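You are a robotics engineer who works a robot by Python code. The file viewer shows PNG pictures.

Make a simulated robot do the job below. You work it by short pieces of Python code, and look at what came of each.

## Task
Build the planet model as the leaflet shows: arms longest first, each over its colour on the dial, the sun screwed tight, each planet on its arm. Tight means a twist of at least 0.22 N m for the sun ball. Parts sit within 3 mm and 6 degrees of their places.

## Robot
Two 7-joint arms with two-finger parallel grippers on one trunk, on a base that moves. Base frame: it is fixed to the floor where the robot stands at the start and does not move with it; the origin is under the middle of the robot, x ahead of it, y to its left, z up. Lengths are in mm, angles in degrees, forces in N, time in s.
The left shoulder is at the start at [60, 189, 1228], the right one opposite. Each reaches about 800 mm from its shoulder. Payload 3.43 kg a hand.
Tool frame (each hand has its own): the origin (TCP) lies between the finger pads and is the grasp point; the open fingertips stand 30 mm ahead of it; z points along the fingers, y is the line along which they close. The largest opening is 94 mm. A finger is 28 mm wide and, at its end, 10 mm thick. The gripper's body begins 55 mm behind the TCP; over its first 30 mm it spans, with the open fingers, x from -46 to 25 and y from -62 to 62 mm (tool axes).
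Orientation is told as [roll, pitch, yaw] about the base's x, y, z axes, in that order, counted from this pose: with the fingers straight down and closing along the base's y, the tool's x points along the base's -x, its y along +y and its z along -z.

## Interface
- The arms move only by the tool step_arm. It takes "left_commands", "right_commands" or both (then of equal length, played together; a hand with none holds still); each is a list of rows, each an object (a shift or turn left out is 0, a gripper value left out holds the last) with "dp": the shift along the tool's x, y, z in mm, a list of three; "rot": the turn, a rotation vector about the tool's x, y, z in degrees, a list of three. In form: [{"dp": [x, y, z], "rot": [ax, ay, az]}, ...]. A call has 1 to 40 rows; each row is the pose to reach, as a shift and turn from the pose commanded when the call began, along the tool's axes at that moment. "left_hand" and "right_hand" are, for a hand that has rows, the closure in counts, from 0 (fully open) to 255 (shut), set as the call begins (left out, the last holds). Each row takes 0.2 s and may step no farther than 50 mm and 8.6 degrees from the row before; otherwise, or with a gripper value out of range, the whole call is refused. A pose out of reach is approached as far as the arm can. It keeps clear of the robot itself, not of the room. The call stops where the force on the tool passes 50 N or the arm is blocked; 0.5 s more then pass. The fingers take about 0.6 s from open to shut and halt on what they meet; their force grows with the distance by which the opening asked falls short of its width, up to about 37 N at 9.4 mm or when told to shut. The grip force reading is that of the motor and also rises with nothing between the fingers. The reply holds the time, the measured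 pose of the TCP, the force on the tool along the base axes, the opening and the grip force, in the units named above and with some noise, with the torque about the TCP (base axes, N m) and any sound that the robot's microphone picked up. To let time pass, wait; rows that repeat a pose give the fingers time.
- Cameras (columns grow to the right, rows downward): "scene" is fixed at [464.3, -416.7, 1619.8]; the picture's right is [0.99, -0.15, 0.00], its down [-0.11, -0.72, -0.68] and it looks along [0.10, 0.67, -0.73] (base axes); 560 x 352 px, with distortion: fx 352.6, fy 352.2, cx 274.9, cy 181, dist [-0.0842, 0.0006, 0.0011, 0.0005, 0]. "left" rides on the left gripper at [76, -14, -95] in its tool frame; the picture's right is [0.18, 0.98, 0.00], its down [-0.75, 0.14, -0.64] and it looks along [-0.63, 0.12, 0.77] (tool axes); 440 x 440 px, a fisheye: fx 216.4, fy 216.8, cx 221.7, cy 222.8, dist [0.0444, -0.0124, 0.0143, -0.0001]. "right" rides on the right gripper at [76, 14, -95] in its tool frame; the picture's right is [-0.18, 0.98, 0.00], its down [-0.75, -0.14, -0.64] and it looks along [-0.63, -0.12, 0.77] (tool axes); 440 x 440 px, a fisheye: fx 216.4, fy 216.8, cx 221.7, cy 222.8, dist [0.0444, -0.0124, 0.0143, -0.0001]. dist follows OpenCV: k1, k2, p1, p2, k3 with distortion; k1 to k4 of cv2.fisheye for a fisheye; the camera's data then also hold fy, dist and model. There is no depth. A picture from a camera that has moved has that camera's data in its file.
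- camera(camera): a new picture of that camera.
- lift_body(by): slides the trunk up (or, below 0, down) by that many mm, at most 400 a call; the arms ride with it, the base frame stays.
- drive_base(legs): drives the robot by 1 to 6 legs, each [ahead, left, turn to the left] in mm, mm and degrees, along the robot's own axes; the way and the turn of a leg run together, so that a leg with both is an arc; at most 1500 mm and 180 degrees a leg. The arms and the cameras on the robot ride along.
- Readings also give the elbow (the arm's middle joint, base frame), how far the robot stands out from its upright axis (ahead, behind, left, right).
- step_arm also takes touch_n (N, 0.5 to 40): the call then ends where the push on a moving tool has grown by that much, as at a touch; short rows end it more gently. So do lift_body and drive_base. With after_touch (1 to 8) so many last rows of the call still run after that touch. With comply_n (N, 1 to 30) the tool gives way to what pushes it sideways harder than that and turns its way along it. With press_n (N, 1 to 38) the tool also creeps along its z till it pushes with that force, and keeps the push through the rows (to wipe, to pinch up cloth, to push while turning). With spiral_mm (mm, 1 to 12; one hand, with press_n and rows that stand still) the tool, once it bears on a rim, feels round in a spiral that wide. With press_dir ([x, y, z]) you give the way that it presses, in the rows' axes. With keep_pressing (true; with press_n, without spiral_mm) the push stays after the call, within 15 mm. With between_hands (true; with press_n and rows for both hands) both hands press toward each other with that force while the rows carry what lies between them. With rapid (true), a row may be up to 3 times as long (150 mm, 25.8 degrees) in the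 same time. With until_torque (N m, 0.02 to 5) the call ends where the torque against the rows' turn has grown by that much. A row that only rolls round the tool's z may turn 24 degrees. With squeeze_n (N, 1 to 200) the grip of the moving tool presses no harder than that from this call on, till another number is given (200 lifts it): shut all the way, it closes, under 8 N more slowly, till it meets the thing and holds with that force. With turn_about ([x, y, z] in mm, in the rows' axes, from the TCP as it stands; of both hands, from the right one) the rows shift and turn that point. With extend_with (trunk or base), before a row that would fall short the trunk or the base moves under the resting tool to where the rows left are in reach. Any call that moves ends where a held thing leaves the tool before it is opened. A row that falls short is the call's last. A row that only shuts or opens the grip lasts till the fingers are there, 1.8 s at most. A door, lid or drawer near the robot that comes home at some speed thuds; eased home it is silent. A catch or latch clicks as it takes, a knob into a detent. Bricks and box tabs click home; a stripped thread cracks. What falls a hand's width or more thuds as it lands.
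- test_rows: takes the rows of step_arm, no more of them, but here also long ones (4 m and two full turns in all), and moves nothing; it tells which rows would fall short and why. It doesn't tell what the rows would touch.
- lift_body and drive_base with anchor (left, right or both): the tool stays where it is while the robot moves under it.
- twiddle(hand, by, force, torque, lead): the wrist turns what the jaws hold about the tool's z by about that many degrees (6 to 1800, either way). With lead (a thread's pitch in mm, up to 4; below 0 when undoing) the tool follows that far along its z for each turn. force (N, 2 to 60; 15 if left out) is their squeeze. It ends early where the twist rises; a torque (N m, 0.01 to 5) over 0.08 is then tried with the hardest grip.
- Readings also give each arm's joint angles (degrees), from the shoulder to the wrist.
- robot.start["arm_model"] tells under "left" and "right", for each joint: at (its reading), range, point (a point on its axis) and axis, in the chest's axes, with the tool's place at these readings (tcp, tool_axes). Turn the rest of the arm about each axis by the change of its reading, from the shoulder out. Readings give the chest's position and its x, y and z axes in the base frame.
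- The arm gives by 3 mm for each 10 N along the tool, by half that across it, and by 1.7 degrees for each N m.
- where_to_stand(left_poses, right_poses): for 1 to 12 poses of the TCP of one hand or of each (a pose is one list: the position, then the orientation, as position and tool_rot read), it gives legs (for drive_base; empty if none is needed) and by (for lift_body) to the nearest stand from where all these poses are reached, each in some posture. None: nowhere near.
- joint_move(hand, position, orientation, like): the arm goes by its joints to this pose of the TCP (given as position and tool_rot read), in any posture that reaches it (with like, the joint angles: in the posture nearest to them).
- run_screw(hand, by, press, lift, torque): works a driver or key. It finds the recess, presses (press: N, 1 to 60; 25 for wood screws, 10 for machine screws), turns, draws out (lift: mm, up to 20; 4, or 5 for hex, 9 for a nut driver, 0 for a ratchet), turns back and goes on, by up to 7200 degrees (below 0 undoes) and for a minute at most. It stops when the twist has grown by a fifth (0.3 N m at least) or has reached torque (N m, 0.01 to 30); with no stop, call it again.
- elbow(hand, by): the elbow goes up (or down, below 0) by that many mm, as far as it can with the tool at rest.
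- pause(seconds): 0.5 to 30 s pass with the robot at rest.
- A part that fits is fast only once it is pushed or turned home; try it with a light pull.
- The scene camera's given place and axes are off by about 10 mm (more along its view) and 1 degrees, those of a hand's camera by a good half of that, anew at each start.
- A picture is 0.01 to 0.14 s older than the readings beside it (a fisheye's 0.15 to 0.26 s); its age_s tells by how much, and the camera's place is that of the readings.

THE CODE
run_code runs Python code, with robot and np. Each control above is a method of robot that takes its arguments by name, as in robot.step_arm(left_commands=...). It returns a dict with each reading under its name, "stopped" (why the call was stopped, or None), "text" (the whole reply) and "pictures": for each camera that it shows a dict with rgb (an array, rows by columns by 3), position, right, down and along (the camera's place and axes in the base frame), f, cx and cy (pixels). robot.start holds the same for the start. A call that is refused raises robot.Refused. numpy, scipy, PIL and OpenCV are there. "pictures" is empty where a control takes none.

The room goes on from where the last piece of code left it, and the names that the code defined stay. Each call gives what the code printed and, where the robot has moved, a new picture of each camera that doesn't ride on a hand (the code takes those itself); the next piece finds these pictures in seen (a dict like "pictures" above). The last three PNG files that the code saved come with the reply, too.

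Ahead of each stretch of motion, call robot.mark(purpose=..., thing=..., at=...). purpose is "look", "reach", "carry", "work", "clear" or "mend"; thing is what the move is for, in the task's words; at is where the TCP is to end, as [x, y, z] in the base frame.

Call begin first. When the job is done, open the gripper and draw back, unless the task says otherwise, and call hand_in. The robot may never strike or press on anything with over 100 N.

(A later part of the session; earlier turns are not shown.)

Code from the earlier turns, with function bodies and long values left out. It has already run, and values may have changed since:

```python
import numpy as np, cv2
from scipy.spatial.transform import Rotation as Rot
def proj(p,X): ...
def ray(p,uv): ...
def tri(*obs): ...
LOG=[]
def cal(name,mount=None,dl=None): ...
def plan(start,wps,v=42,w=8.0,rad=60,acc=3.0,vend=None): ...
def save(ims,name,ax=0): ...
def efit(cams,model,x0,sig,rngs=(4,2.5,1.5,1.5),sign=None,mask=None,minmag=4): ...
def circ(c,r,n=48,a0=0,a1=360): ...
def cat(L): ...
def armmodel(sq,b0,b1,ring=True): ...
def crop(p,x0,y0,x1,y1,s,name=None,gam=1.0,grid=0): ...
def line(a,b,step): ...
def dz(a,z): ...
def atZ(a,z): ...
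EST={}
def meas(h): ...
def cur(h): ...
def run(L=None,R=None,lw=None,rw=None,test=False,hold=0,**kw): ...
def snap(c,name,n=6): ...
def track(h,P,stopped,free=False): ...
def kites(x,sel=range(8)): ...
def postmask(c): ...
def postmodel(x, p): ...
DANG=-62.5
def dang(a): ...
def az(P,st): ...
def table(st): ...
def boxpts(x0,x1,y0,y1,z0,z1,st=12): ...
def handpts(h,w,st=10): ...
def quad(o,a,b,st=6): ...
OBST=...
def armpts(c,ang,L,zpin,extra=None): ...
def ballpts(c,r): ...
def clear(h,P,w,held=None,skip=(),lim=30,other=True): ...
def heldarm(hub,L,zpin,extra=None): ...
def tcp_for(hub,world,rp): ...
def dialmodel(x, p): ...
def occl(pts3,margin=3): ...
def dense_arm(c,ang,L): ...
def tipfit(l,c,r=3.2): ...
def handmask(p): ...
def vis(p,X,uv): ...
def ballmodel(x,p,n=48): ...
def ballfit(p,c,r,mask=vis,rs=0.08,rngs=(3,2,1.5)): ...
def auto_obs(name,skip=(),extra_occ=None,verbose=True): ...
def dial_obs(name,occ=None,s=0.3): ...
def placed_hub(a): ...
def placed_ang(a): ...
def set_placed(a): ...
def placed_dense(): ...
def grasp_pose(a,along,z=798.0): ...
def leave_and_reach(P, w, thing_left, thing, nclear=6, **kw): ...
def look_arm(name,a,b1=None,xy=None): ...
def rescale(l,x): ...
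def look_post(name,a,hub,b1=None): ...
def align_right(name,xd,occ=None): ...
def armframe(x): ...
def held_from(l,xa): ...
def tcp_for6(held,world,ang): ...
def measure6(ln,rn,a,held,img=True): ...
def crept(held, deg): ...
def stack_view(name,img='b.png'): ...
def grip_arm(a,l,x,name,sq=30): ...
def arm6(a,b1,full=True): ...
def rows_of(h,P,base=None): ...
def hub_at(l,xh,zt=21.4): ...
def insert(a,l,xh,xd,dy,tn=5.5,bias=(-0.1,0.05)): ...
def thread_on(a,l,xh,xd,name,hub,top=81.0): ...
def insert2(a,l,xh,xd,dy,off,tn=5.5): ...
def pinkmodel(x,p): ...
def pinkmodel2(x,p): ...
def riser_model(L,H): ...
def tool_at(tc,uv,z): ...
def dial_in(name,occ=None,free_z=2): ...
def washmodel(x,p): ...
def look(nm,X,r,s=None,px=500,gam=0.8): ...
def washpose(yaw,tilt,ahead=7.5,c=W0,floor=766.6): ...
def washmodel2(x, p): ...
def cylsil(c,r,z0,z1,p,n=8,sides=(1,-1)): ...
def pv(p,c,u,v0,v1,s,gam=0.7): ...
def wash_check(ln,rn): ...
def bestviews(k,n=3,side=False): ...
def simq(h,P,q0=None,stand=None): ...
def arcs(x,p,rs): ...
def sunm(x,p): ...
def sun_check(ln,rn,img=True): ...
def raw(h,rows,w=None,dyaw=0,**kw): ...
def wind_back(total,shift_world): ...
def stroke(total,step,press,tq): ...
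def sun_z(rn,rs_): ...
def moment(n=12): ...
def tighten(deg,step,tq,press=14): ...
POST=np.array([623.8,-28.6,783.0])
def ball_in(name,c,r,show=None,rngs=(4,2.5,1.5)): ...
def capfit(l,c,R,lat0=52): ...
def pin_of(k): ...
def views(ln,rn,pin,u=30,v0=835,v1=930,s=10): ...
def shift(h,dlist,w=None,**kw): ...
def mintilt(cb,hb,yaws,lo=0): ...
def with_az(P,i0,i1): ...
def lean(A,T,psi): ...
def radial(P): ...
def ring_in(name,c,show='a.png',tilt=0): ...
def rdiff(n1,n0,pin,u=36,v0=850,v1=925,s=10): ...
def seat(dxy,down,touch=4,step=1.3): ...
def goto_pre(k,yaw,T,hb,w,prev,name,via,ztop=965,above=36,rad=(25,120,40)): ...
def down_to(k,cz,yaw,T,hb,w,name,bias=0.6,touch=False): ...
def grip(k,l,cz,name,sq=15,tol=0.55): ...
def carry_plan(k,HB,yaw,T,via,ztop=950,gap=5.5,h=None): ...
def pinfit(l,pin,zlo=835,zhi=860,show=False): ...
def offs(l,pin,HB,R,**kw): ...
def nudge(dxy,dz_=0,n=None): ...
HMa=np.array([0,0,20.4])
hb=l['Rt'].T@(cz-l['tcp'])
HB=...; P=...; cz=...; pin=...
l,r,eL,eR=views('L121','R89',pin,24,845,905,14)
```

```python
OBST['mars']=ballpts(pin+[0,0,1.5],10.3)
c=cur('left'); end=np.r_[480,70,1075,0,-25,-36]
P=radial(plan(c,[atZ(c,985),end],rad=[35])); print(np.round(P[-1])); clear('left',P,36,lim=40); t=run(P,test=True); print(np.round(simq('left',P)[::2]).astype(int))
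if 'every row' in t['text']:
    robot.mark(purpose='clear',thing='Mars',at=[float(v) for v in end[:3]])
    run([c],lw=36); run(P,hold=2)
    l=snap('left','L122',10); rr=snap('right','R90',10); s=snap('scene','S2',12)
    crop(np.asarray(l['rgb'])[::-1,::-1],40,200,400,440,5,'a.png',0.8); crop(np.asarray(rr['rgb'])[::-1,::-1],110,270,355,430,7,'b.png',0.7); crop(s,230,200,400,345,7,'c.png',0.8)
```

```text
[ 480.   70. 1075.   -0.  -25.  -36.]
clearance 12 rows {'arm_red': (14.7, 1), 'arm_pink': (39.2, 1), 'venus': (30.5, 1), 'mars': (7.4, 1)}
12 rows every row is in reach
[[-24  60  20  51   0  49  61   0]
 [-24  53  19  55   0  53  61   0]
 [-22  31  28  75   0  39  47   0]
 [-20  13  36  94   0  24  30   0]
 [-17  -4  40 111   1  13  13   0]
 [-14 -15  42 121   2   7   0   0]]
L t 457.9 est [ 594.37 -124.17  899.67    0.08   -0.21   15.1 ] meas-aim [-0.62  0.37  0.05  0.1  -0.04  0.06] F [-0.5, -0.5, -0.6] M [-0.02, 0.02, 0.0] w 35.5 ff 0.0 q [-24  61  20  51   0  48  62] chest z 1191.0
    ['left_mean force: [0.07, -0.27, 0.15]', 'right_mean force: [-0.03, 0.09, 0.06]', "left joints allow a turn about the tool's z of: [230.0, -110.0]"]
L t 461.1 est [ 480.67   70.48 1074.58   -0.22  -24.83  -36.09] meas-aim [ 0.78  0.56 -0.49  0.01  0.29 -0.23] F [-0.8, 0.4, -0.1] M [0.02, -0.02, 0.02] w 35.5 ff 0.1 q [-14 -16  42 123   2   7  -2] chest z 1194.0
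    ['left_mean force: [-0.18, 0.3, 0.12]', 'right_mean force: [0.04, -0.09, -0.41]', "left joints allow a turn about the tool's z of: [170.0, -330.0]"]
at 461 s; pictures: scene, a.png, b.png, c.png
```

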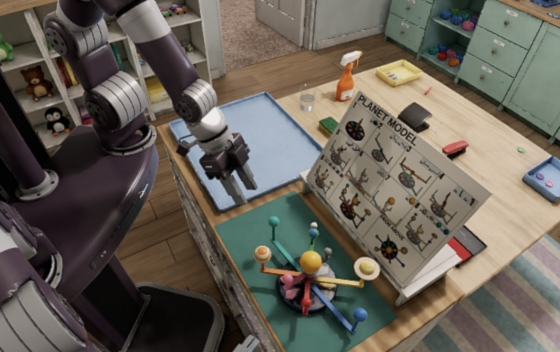

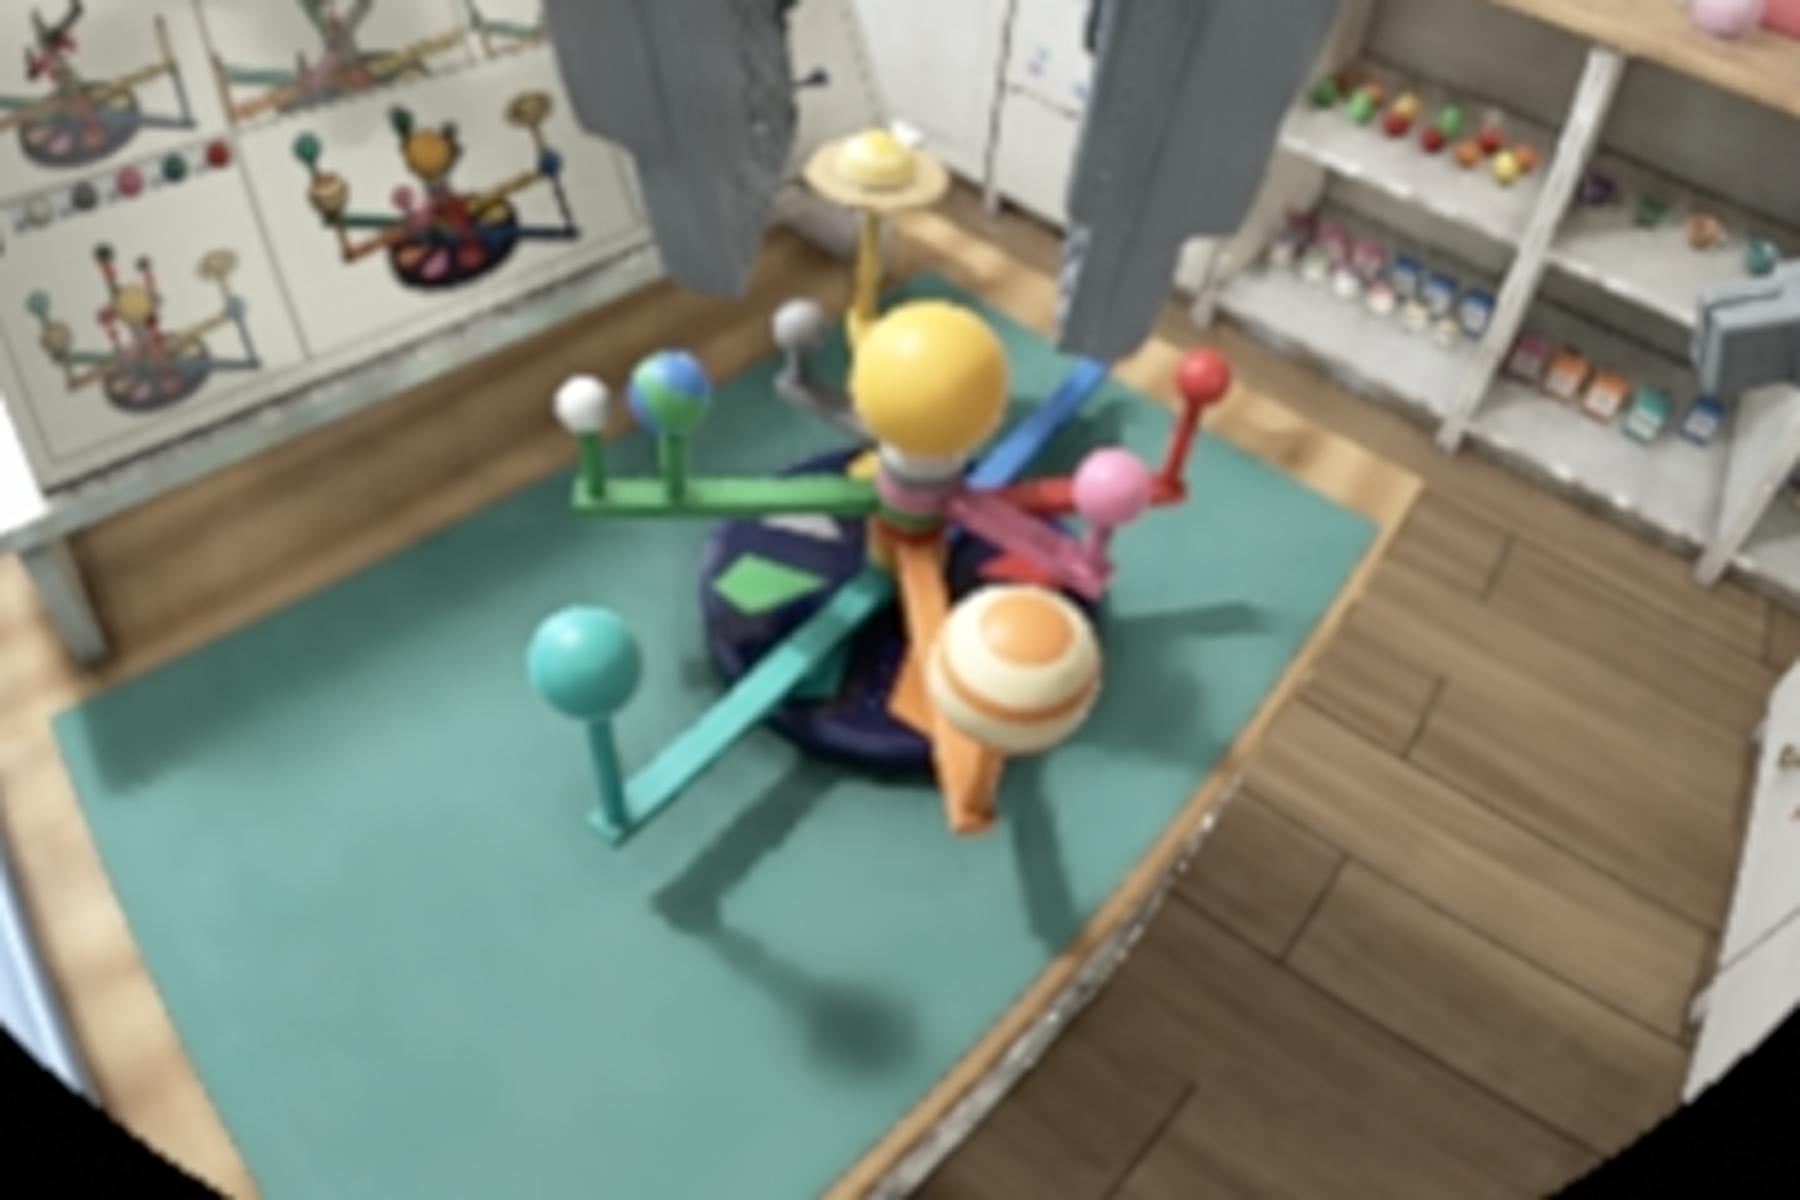

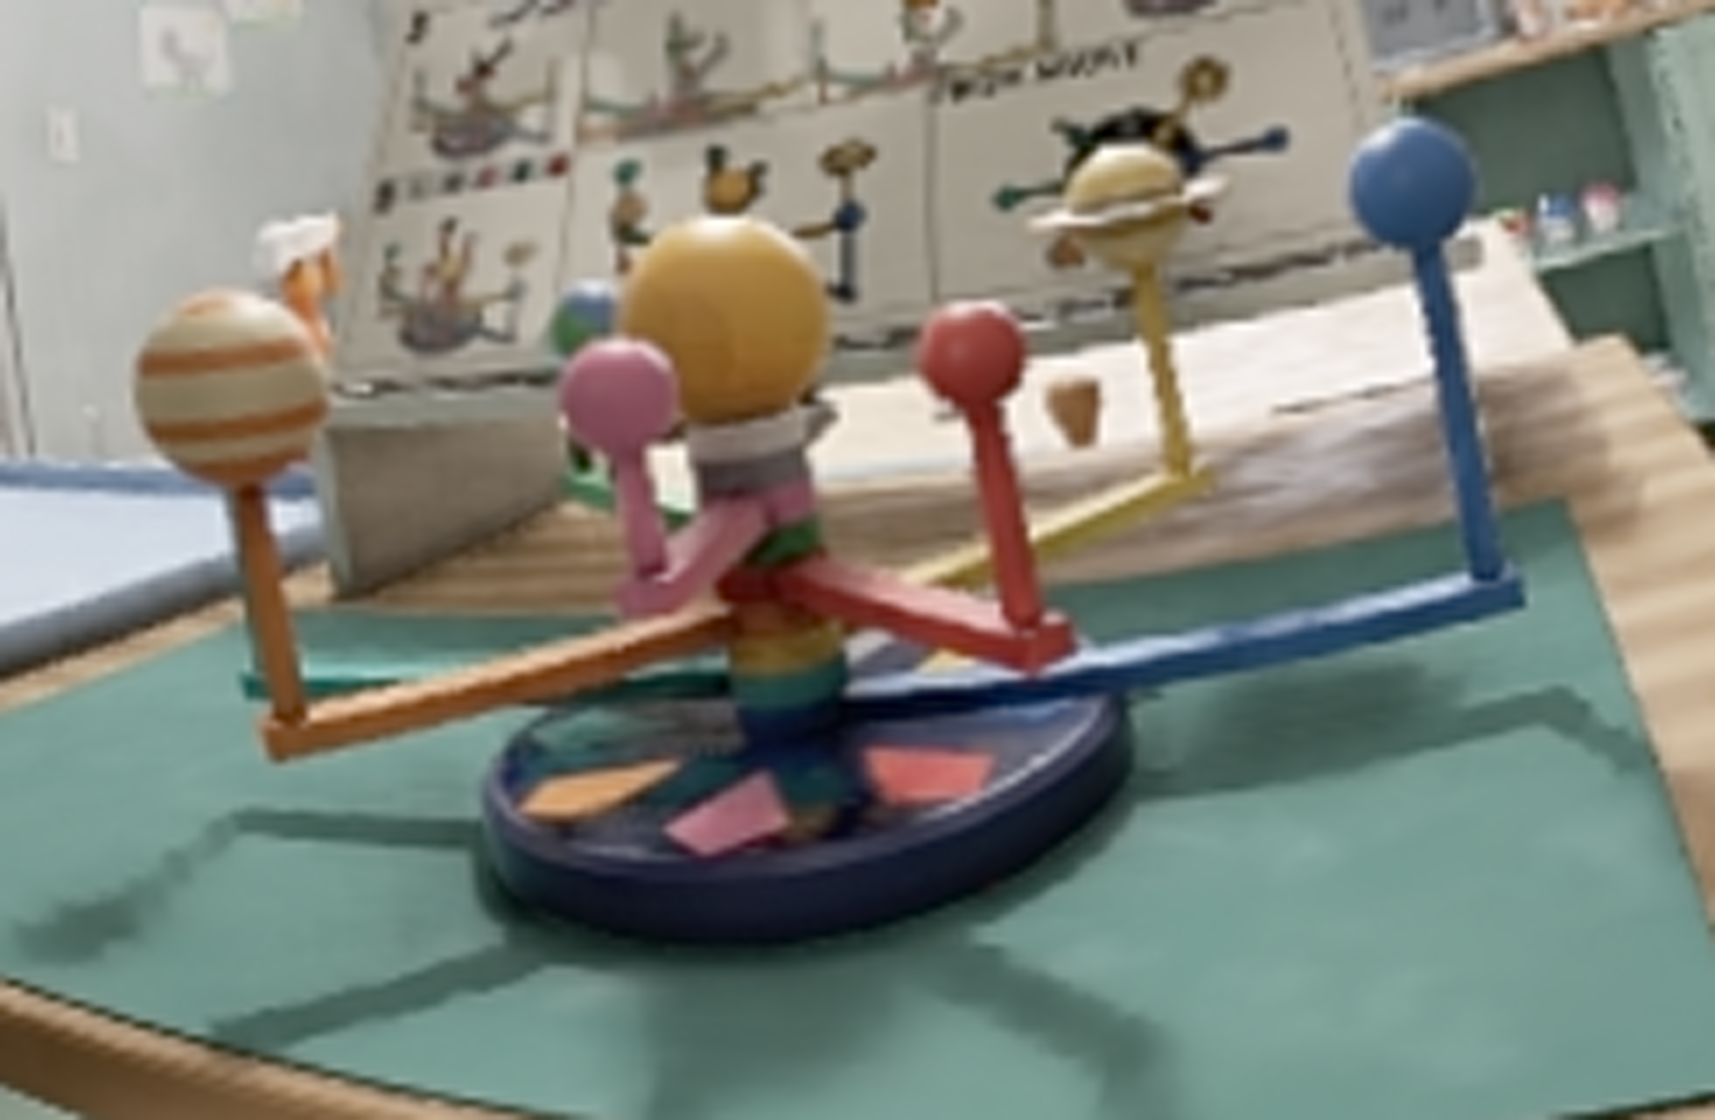

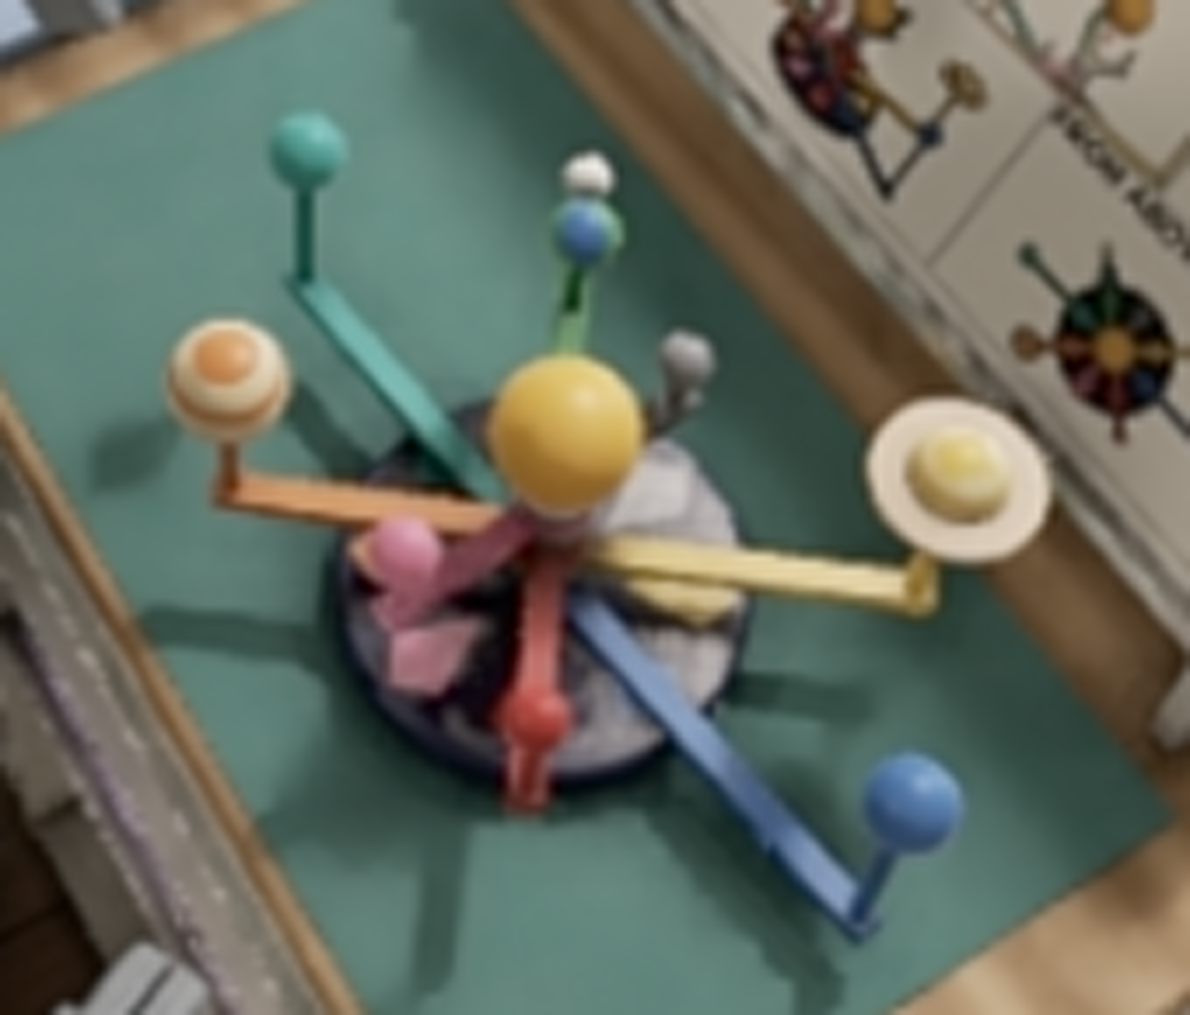

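```python
RR={'jup':20.4,'sat':17.3,'ura':14.3,'nep':14.5,'moon':8.2,'merc':9.3,'venus':11.7,'earth':12.8,'mars':10.3}
nom={k:pin_of(k)[1]+[0,0,RR[k]-0.4-8.5] for k in RR}; nom['sun']=POST+[0,0,102]; RR['sun']=25.3
oc=np.vstack([ballpts(nom[k],RR[k]) for k in nom])
xd,_=dial_in('L122',occ=oc,free_z=3); L=cal('L122'); L['position']=L['position']+POST-xd[:3]
Rr=align_right('R90',POST); S=cal('S2')
xs_,inf=efit(S,dialmodel,np.r_[POST,DANG,28.36,72.54,59.15,13.93,0,0],[4,4,0,2,0,0,0,0,0,0],mask=occl(np.vstack(placed_dense()+[oc]),1.5),rngs=(3,1.5,1.5)); print('dial S',xs_[:4],inf['n']); S['position']=S['position']+POST-xs_[:3]
for k in nom:
    ob_=[]
    for p in (L,Rr,S):
        D=np.linalg.norm(nom[k]-p['position'])
        def mk(p_,X,uv,k=k,D=D):
            ok=vis(p_,X,uv)
            for j in nom:
                Dj=np.linalg.norm(nom[j]-p_['position'])
                if j!=k and Dj<D: ok&=np.linalg.norm(uv-proj(p_,nom[j]),axis=1)>p_['f']*RR[j]/Dj*1.08+1.5
            return ok
        if k=='sat':
            if p is Rr: continue
            x,inf=efit(p,lambda x,p:circ(x[:3],29.8,48),nom[k],[3,3,0],mask=mk,rngs=(3,2,1.5)); cc=x
        else:
            X=ballmodel(np.r_[nom[k],RR[k]],p)[0]
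            if mk(p,X,proj(p,X)).mean()<0.6: continue
            cc,rad,inf=ballfit(p,nom[k],RR[k],mask=mk)
        if inf['inl']>0.55: ob_.append((p,proj(p,cc)[0]))
    if len(ob_)>1: X,e=tri(*ob_); print(k,[o[0]['cam'] for o in ob_],'off',np.round(X-nom[k],1),'resid',np.round(e,1))
    else: print(k,'views',[o[0]['cam'] for o in ob_],[np.round(np.linalg.norm(np.cross(nom[k]-o[0]['position'],ray(*o))),1) for o in ob_])
def ringm(x,p):
    Q=Rot.from_rotvec(np.radians([x[3],x[4],0])).as_matrix(); X,T=circ(np.zeros(3),29.8,56); return X@Q.T+x[:3],T@Q.T
x,inf=efit([L,S],ringm,np.r_[nom['sat'],0,0],[3,3,3,6,6],mask=vis,rngs=(3,2,1.5)); print('ring',x,inf['mad'],inf['inl'])
cj,_,_=ballfit(L,nom['jup'],20.4); capfit(L,cj,20.5,55.4)
save([pv(Rr,nom['sat'],38,860,915,10)[0],pv(Rr,nom['jup'],38,860,915,10)[0]],'a.png',1)
crop(S,0,0,560,352,3,'b.png'); crop(cal('S0'),0,0,560,352,3,'c.png');
```

```text
dial L122 [622.69 -28.61 784.23 -62.63] 43 0.1 0.98
dial R [623.72 -27.76 783.58 -62.23] 81 0.1
dial S [624.54 -28.08 783.   -62.18] 57
jup ['left', 'right', 'scene'] off [0.3 1.  0.5] resid [0.4 0.5 0.5]
sat ['left', 'scene'] off [ 0.3 -0.2  1.4] resid [0. 0.]
ura ['left', 'scene'] off [0.9 0.4 0.7] resid [0.1 0.1]
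nep ['right', 'scene'] off [0.7 1.6 1.2] resid [0.2 0.2]
moon ['left', 'scene'] off [ 1.6  2.4 -0.6] resid [0.3 0.3]
merc ['left', 'scene'] off [ 0.1 -0.1 -1. ] resid [0.1 0.1]
venus ['left', 'right', 'scene'] off [-1.3 -0.4 -0.6] resid [0.7 0.2 0.7]
earth ['left', 'scene'] off [ 1.5  0.8 -0.8] resid [0.3 0.3]
mars ['left', 'right', 'scene'] off [-0.5  0.6 -0.8] resid [1.  0.9 1.1]
sun ['left', 'right', 'scene'] off [0.5 0.2 0.2] resid [0.4 0.3 0.4]
ring [749.99 -68.51 887.94   0.99  -1.24] 0.15 0.92
cap tilt [ 0.36  0.09 56.56] 0.13 0.79
at 461 s; pictures: a.png, b.png, c.png
```

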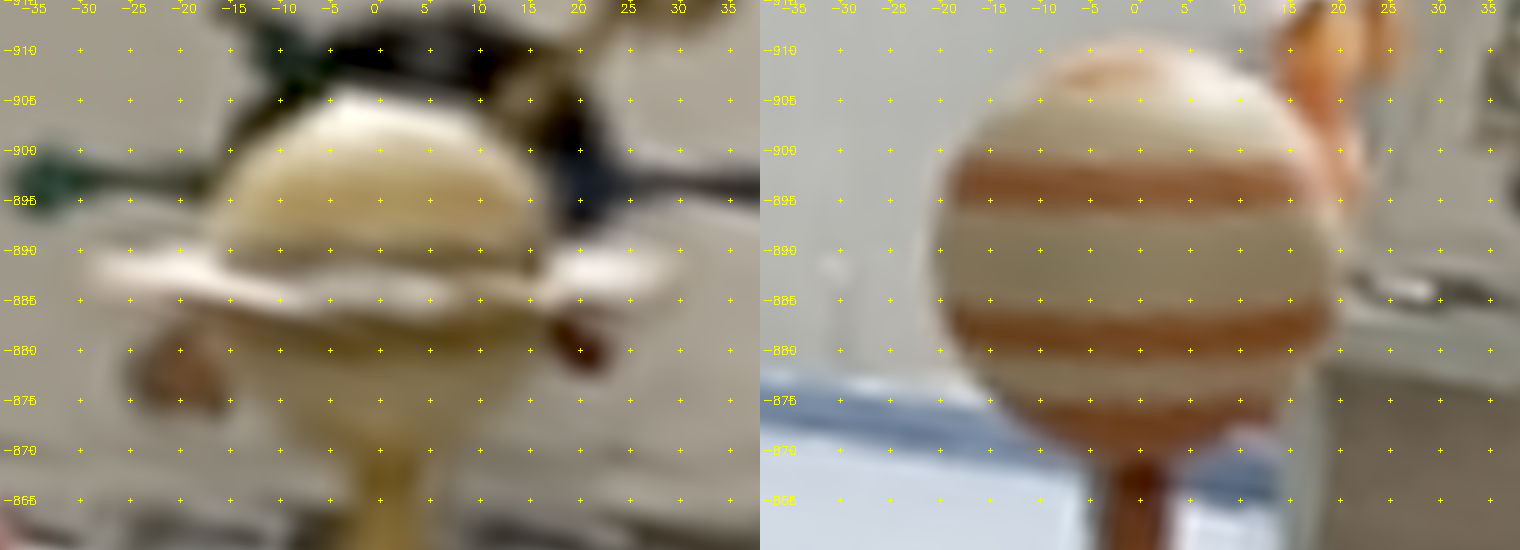

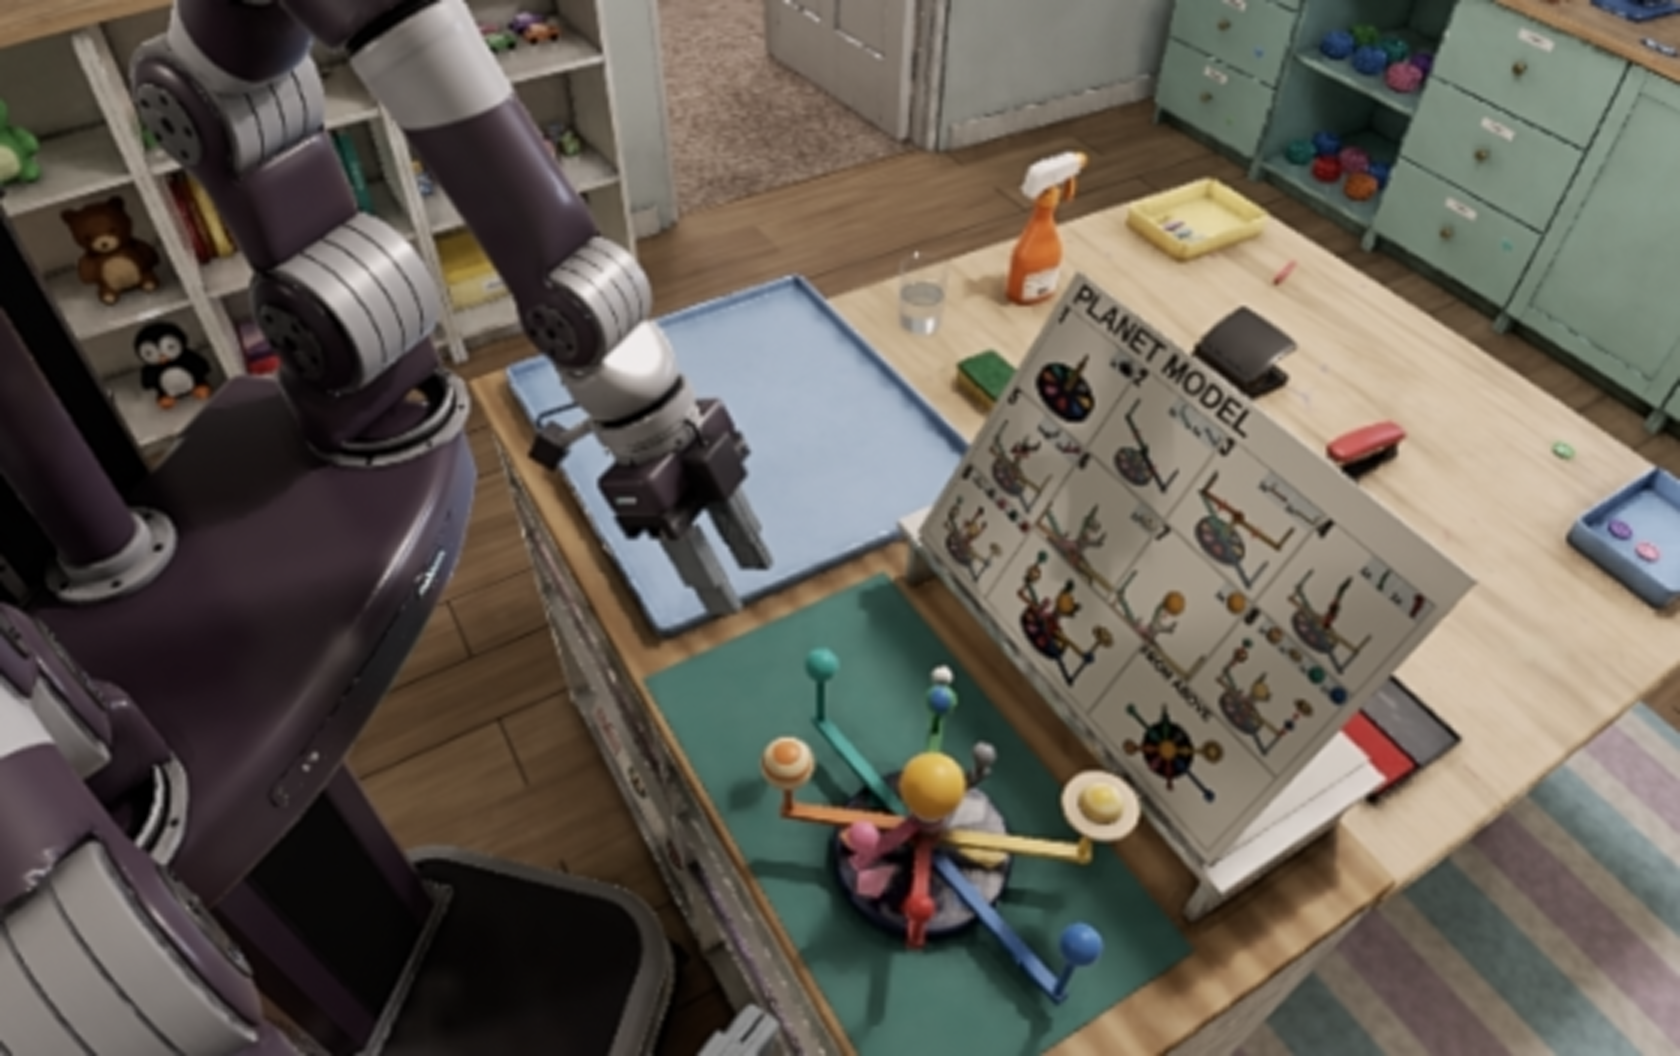

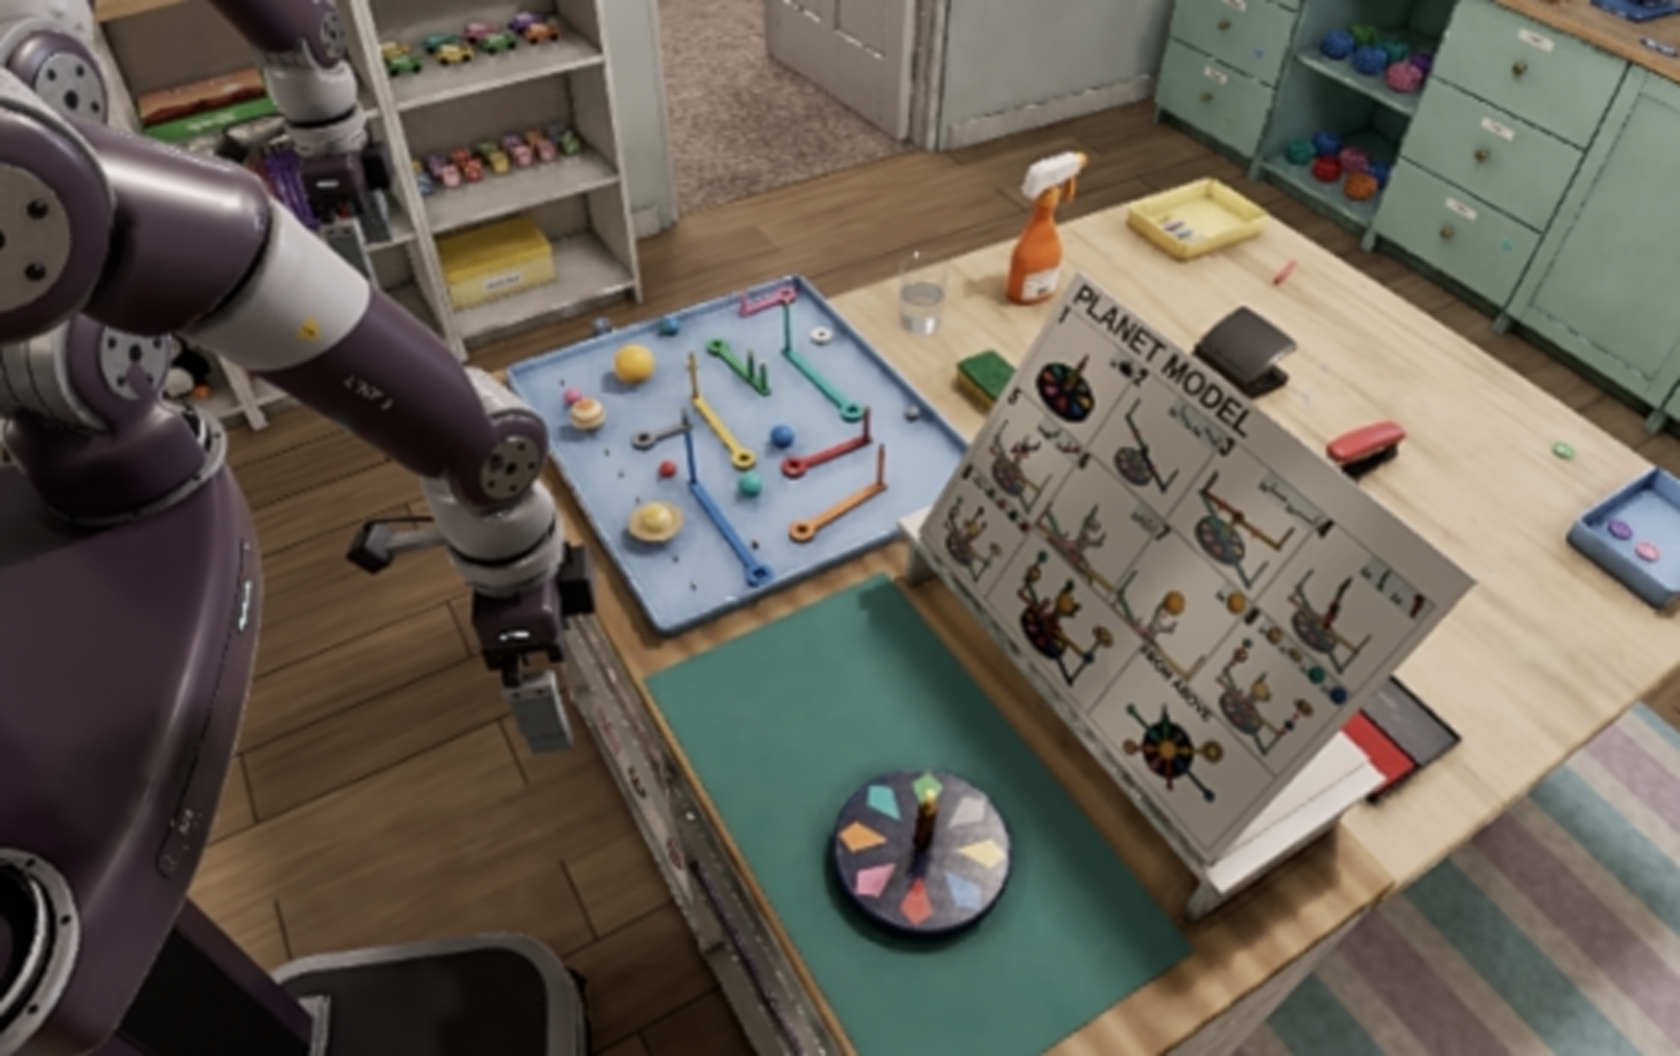

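```python
print([(e.get('time'),l_) for e in LOG for l_ in e.get('text','').split('\n') if any(w in l_.lower() for w in('sound','crack','thud','click'))])
print('largest end-of-call force',max(np.linalg.norm(e['left_force']) for e in LOG if 'left_force' in e))
robot.mark(purpose='clear',thing='planet model',at=[float(v) for v in cur('right')[:3]])
r=raw('right',[{'dp':[0,0,0],'rot':[0,0,0]}],40)
```

```text
[]
largest end-of-call force 16.095651586686387
R t 462.3 est [ 448.11 -233.12  963.85    0.57  -69.97   47.23] F [-0.7, -1.3, 0.1] M [-0.05, -0.01, 0.0] w 40.2 ff 0.1 q [  28   35   59   67 -104  -74   20] chest z 1194.0
    ['left_mean force: [0.28, 0.06, -0.21]', 'right_mean force: [0.12, 0.35, 0.27]', "right joints allow a turn about the tool's z of: [160.0, -200.0]"]
at 462 s; pictures: scene
```

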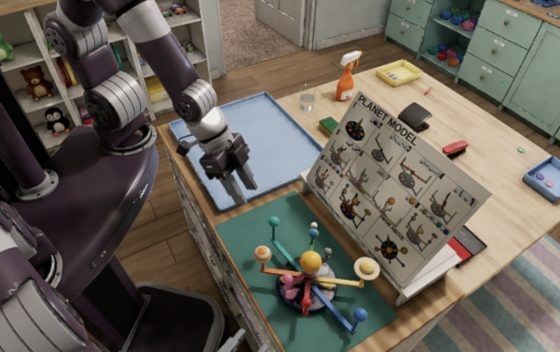

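Request:
hand_in()

```text
Handed in.
```

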